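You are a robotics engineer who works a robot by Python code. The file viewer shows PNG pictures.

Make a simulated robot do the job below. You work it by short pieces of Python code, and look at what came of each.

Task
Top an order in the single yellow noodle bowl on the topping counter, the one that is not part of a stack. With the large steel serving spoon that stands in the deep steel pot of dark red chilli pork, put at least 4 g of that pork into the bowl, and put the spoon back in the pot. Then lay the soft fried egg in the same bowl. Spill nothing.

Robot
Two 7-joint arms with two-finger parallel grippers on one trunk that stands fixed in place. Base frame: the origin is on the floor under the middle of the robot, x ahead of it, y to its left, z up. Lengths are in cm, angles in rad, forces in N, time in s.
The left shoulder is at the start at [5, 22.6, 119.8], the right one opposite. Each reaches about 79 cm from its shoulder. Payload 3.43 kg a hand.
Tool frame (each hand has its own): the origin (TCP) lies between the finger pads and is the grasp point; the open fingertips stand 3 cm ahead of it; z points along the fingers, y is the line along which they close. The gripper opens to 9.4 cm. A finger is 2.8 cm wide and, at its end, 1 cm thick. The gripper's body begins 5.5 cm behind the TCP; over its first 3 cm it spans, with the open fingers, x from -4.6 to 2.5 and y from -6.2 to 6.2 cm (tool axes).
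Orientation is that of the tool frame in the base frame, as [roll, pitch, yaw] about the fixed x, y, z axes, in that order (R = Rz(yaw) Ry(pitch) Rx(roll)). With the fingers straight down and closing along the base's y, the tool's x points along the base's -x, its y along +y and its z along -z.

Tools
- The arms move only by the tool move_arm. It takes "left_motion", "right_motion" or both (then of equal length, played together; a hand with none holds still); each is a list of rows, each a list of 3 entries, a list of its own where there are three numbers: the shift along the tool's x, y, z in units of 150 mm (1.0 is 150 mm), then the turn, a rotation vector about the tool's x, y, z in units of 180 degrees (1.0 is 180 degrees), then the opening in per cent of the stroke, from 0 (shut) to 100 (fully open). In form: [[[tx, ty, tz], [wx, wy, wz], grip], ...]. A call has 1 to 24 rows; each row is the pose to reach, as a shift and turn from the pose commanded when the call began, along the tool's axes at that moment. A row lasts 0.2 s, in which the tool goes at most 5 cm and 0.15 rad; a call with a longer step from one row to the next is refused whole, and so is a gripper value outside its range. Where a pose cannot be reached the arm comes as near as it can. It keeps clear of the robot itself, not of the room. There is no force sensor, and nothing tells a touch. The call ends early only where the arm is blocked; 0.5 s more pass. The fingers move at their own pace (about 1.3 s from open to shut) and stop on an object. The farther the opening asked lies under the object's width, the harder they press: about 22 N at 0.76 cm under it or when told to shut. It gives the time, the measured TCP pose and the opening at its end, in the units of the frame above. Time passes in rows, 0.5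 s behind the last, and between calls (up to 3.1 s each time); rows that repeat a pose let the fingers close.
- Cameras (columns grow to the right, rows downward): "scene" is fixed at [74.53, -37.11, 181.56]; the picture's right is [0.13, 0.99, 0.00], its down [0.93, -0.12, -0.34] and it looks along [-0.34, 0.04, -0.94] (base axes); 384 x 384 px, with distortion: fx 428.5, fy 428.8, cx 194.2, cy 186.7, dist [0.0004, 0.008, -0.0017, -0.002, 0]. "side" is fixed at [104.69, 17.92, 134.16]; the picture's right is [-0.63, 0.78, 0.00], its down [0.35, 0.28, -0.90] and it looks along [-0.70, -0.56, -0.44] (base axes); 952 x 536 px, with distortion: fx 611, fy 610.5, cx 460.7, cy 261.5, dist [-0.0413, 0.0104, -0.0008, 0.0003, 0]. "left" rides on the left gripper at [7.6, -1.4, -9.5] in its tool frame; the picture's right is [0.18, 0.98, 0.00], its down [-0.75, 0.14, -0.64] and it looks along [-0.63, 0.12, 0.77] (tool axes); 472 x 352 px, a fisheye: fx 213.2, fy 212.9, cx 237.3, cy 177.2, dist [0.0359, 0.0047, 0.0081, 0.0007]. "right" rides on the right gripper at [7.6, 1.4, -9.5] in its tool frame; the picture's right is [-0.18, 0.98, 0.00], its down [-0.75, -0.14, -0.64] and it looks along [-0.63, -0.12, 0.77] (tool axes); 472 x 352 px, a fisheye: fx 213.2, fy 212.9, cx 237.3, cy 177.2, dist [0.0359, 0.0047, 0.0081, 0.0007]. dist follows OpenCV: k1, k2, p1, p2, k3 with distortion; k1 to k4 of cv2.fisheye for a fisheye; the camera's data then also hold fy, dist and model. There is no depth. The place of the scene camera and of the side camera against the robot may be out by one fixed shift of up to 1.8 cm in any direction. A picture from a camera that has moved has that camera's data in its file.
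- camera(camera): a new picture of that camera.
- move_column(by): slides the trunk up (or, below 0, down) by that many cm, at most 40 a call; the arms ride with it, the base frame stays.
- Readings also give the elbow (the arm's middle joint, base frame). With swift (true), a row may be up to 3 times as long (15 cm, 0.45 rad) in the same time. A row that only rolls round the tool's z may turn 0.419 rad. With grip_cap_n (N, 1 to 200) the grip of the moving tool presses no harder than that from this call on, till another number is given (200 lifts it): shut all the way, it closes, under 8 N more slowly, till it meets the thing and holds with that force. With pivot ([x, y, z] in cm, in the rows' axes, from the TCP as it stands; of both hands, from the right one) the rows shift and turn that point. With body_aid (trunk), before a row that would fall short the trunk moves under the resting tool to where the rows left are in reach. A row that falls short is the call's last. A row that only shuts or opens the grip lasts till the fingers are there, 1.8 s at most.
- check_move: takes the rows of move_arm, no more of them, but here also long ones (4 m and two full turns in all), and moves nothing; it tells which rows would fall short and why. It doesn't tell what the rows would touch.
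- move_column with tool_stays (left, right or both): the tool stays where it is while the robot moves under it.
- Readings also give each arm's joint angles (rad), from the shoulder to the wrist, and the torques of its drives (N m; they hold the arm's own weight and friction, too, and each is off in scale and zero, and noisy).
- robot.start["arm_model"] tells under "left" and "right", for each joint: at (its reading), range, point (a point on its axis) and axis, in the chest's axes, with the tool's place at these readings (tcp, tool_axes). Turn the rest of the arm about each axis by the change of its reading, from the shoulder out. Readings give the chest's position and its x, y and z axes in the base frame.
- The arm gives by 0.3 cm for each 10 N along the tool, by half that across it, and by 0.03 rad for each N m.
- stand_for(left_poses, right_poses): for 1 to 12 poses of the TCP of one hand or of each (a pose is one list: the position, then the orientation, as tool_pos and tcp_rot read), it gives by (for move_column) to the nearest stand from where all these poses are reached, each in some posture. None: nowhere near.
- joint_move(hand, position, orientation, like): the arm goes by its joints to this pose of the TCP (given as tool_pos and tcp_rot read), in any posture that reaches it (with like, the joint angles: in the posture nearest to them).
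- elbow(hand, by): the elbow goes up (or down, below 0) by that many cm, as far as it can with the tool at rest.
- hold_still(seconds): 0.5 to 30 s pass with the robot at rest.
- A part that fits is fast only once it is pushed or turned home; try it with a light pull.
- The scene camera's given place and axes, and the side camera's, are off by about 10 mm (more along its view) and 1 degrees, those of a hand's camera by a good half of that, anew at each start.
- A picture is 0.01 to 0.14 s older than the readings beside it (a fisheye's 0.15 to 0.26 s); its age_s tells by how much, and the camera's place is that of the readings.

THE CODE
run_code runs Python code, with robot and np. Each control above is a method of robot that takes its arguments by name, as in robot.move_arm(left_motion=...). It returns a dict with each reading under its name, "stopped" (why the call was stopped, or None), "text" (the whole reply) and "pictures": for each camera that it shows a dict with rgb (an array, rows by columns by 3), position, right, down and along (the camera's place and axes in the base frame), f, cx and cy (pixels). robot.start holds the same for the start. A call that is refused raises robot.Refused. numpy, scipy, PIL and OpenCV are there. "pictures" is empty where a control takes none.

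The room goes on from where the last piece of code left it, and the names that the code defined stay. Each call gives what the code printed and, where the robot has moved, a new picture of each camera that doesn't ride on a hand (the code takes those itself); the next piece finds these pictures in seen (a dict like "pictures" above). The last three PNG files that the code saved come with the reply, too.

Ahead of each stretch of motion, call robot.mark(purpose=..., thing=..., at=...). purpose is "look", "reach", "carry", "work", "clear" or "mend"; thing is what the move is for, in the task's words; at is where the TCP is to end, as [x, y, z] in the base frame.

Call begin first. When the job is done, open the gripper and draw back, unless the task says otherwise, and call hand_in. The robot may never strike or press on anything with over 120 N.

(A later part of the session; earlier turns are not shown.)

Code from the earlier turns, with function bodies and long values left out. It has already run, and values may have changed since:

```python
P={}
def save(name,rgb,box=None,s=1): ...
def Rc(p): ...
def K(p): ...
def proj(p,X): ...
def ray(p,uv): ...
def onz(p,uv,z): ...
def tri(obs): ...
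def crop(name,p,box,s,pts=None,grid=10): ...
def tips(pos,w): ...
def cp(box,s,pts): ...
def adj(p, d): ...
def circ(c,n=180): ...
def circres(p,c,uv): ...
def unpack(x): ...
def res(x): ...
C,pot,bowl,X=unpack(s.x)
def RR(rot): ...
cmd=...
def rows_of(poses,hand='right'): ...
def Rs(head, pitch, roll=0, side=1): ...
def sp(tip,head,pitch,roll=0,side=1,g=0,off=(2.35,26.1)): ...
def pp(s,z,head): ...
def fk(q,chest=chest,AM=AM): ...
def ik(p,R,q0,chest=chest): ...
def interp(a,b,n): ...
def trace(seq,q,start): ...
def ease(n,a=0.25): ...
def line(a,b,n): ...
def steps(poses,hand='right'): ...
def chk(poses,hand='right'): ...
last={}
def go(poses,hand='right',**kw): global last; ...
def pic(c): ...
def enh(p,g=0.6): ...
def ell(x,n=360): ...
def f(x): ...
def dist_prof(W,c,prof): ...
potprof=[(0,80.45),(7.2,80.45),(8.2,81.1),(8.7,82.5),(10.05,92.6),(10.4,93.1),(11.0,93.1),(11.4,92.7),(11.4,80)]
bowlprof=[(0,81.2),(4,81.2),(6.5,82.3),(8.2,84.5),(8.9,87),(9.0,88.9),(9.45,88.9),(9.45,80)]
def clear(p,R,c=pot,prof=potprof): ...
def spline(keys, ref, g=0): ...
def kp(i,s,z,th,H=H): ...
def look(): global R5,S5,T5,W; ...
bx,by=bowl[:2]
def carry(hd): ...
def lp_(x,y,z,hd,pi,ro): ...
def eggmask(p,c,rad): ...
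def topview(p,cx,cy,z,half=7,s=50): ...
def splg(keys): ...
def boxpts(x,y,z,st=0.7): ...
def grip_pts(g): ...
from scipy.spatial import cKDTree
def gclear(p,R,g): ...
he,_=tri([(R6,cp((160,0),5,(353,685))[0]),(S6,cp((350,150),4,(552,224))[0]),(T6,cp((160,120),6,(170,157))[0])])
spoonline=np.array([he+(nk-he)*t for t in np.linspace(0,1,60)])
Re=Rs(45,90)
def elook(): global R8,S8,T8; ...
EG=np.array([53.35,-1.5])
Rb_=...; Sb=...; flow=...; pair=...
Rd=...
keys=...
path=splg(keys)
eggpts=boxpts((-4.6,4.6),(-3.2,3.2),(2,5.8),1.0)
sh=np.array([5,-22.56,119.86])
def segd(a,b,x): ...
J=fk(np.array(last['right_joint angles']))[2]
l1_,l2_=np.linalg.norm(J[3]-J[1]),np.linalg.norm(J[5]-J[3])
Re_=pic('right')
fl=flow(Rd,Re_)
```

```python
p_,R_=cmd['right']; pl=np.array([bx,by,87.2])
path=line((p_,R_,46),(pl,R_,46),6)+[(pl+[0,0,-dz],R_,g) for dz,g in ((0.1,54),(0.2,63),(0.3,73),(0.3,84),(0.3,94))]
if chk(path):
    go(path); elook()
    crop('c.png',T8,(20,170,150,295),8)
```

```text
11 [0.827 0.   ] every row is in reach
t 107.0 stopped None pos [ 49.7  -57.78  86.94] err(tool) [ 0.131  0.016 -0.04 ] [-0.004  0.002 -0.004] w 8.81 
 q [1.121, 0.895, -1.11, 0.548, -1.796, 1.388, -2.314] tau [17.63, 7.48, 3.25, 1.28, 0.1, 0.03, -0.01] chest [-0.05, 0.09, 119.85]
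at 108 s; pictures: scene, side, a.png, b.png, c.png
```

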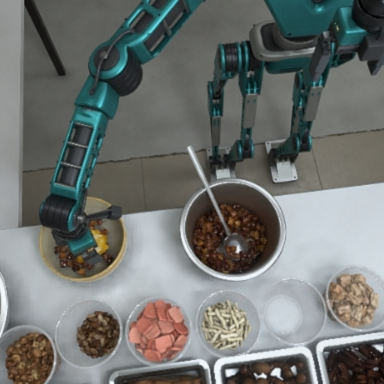

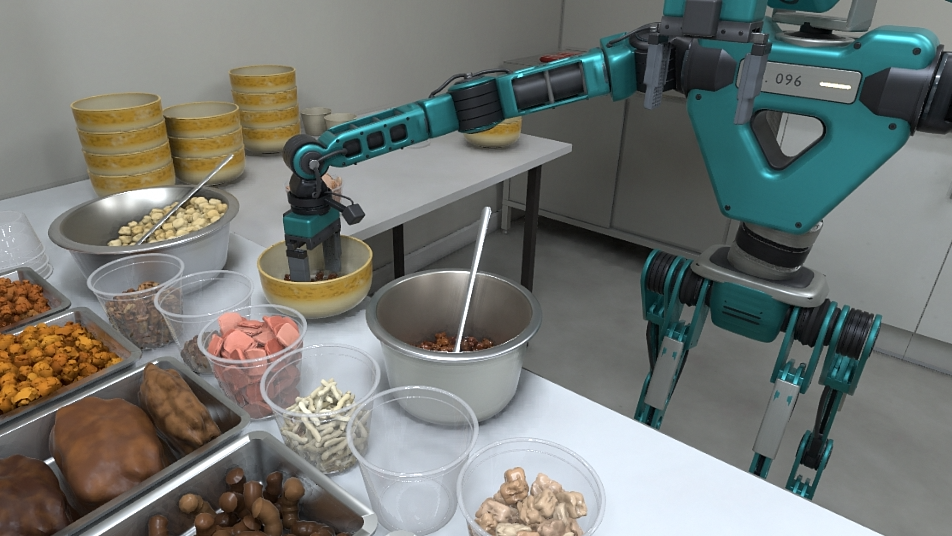

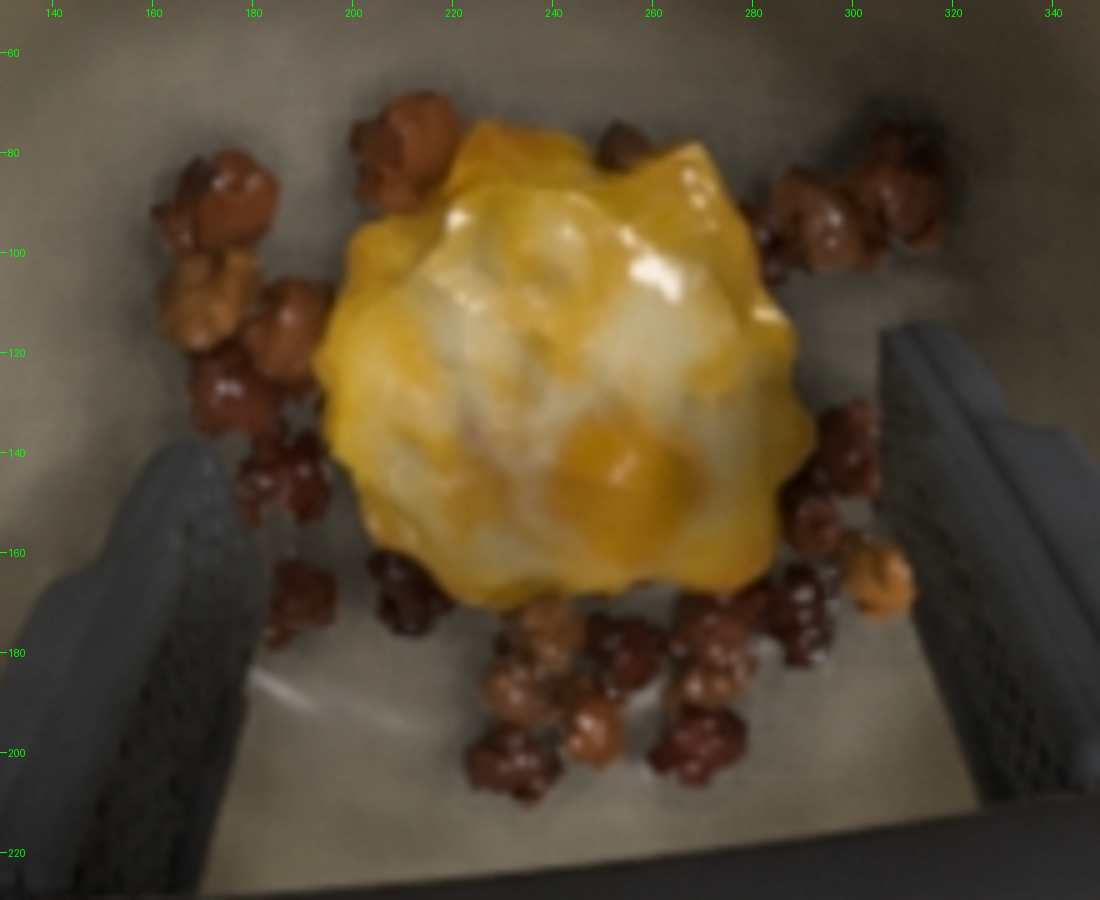

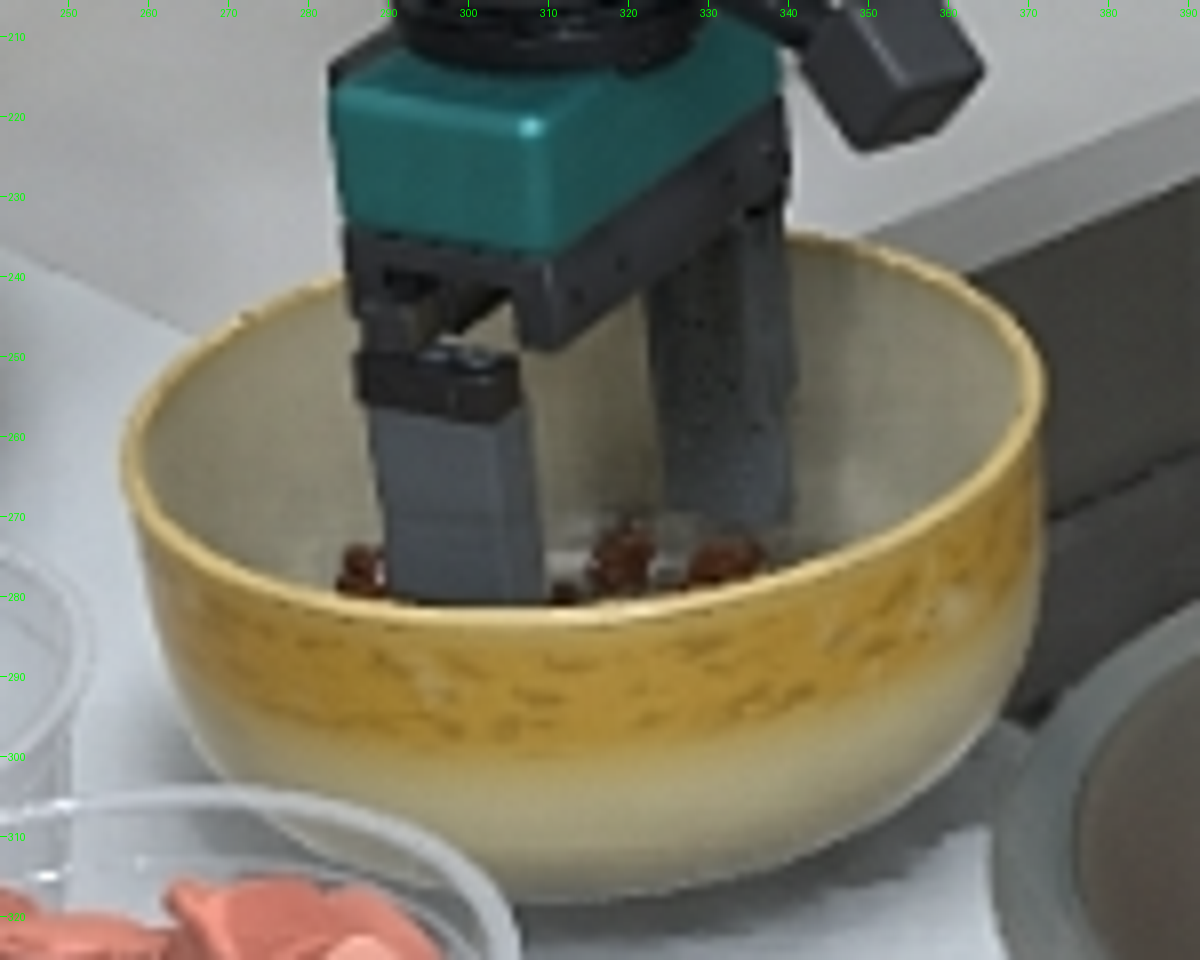

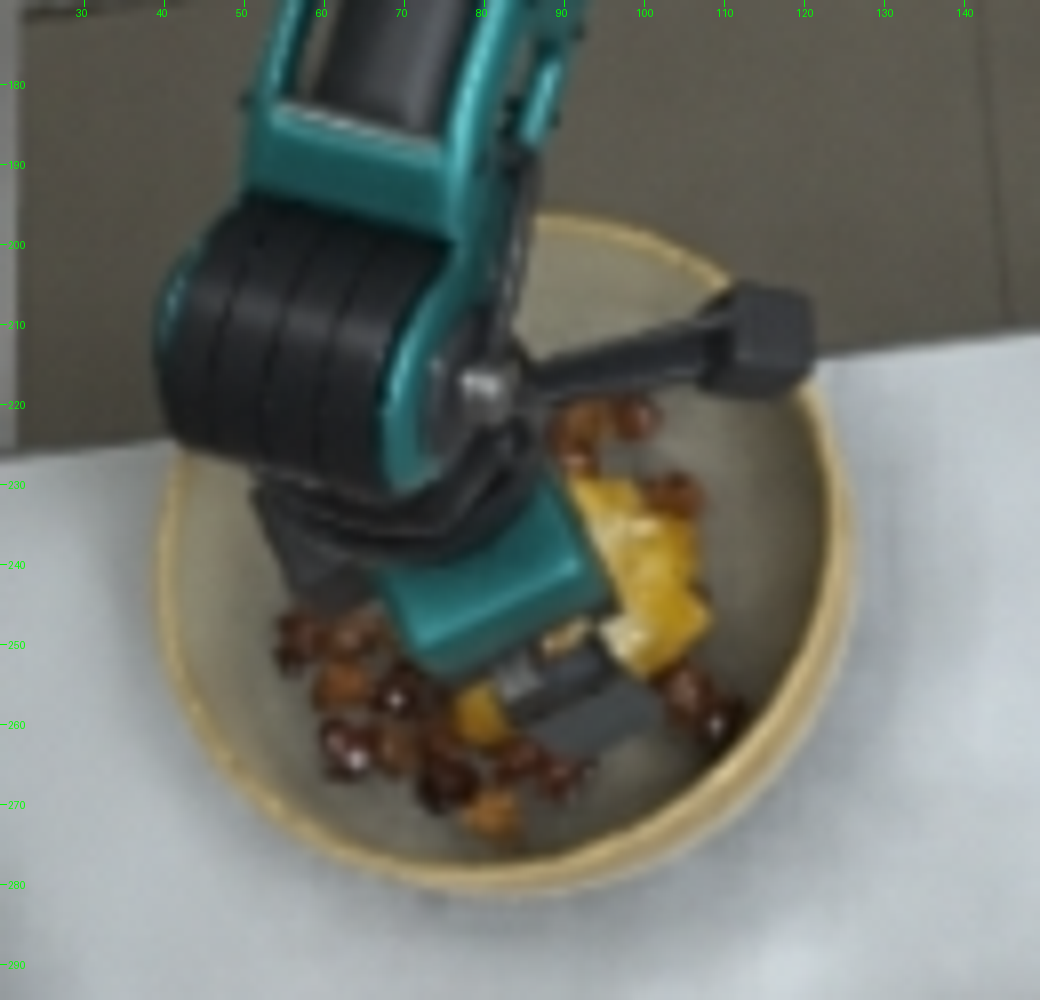

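```python
p_,R_=cmd['right']
path=splg([[0,*p_,20,90,0,94],[1,p_[0],p_[1],p_[2]+0.9,20,90,0,94],[4,p_[0]-0.2,p_[1],95,20,90,0,94],[9,42.5,-58.5,106,18,86,0,100],[10,42,-58.5,106.6,18,85.5,0,100]])
if chk(path):
    robot.mark(purpose='clear',thing='soft fried egg',at=list(map(float,path[-1][0])))
    go(path)
    RF=pic('right'); SF=pic('side'); TF=pic('scene'); LF=pic('left')
    pair('a.png',[P['scene'],TF],(0,130,384,384),2)
    pair('b.png',[P['left'],LF],(0,0,300,240),3)
    save('c.png',RF['rgb'],s=2.5)
```

```text
10 [3.142 0.021] every row is in reach
t 113.9 stopped None pos [ 42.13 -58.25 106.62] err(tool) [ 0.198  0.202 -0.004] [-0.003  0.001  0.001] w 9.2 
 q [1.293, 1.367, -1.016, 1.225, -1.682, 1.747, -2.051] tau [12.87, 4.7, 6.1, 0.88, 0.01, 0.02, 0.01] chest [-0.05, 0.09, 119.85]
at 114 s; pictures: scene, side, a.png, b.png, c.png
```

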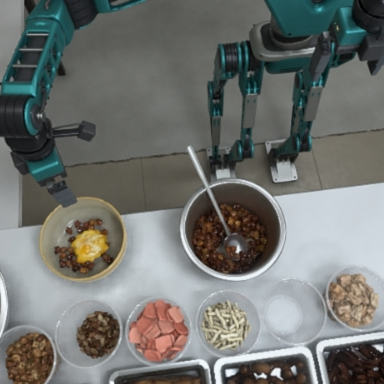

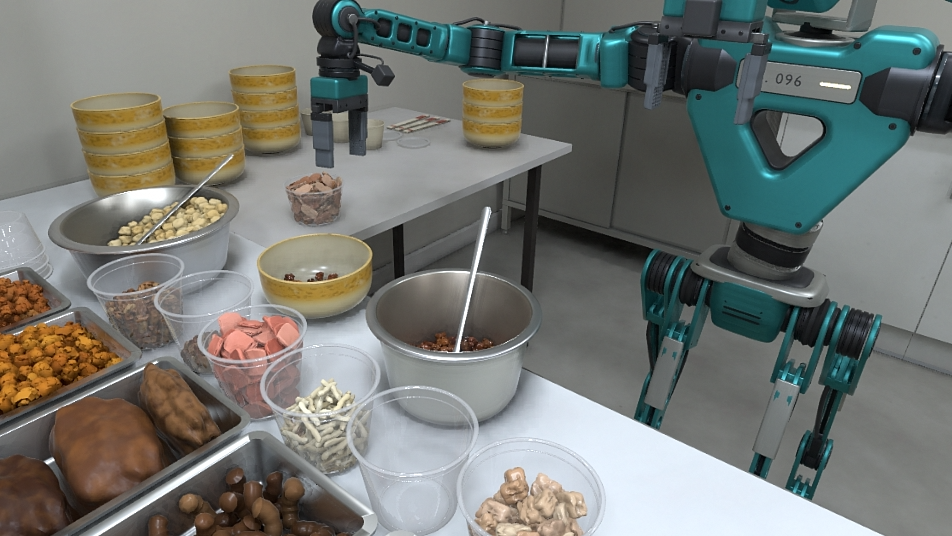

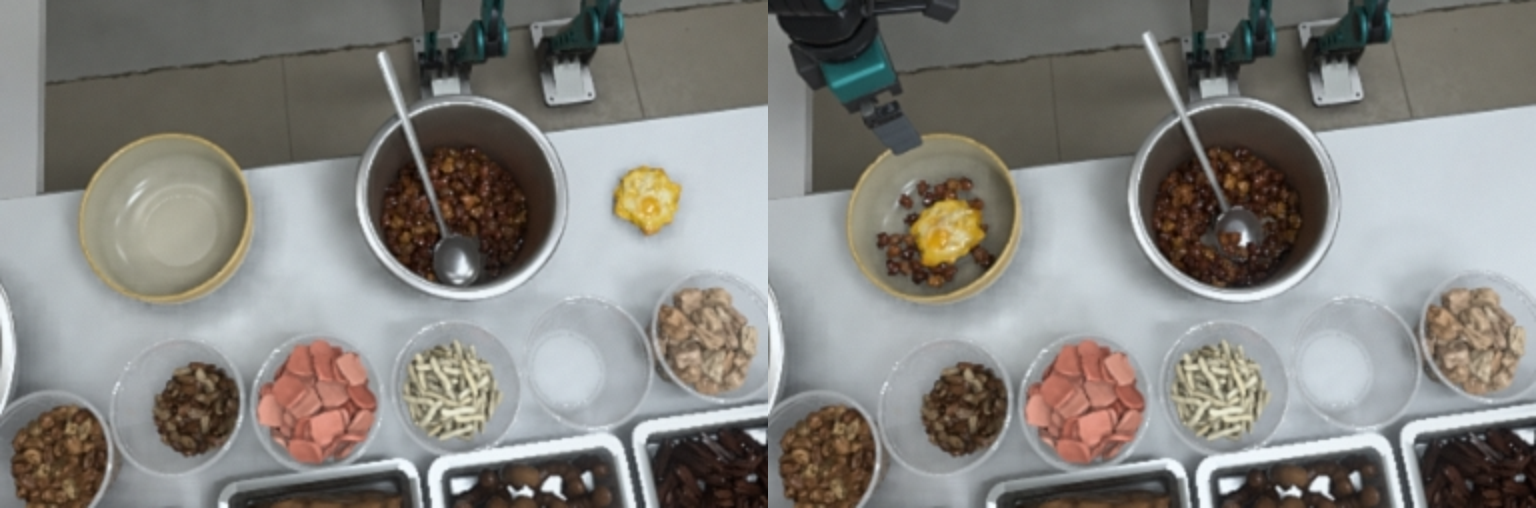

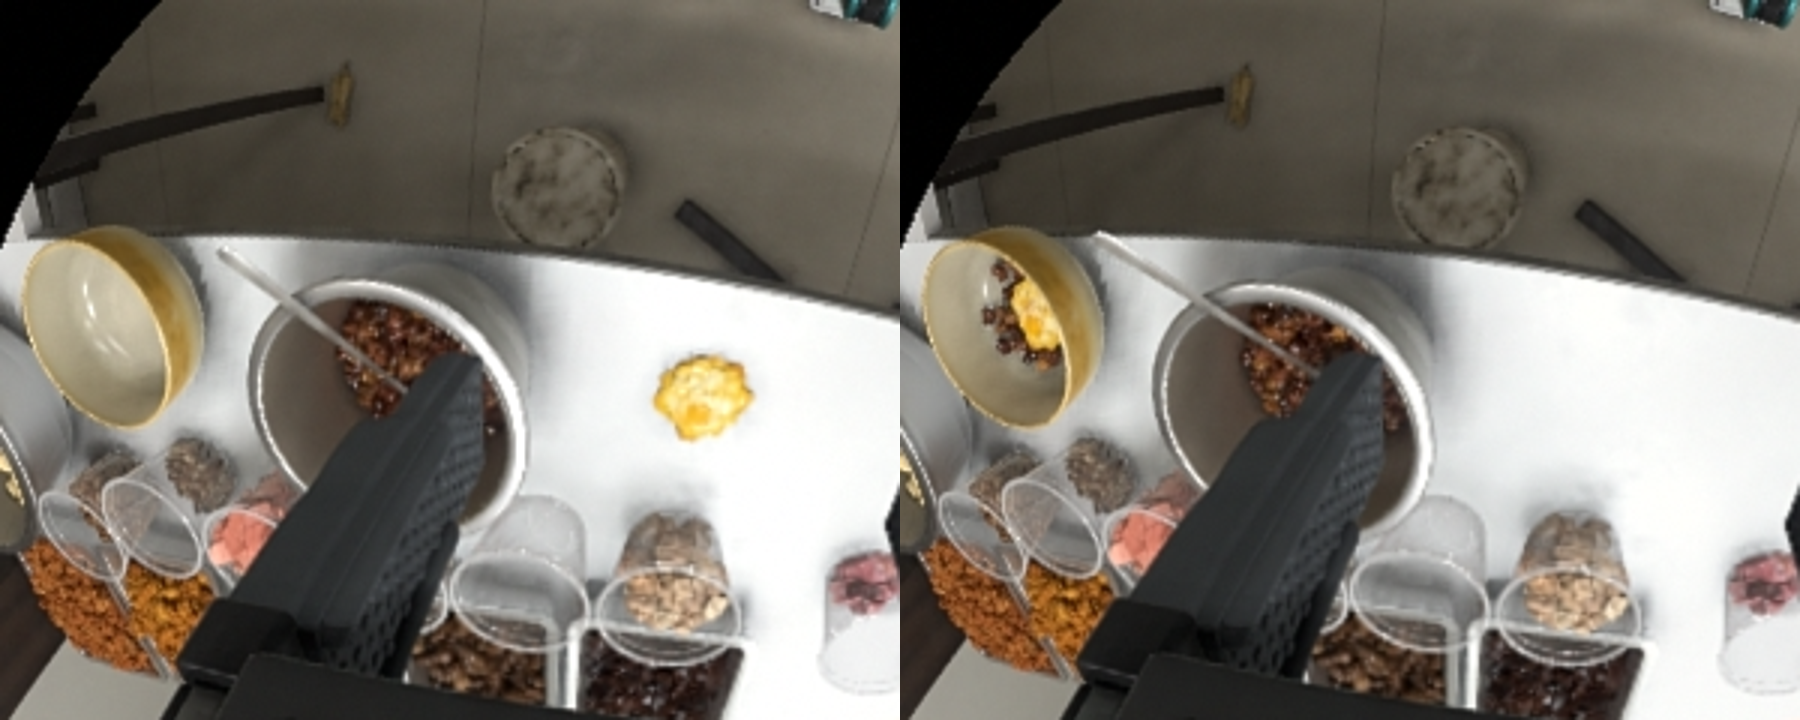

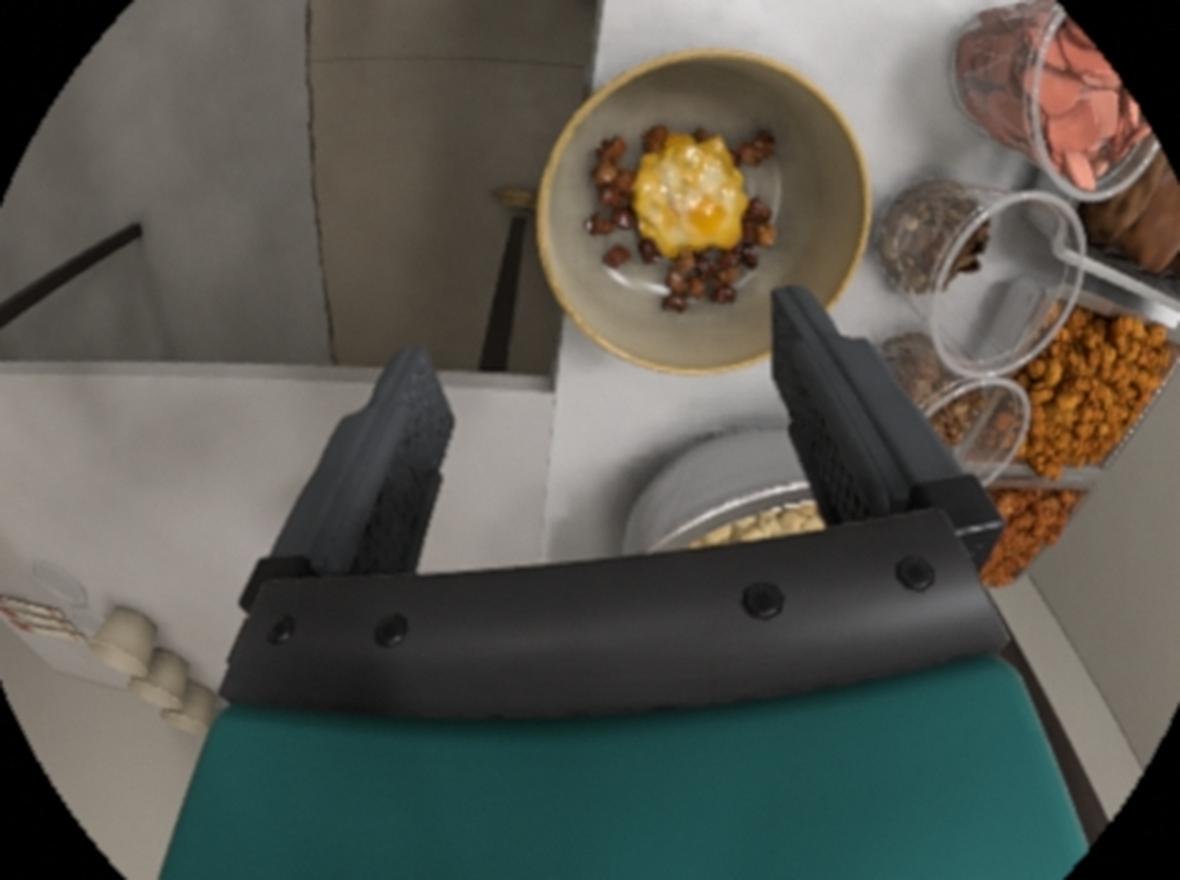

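Request:
hand_in()

```text
Handed in.
```

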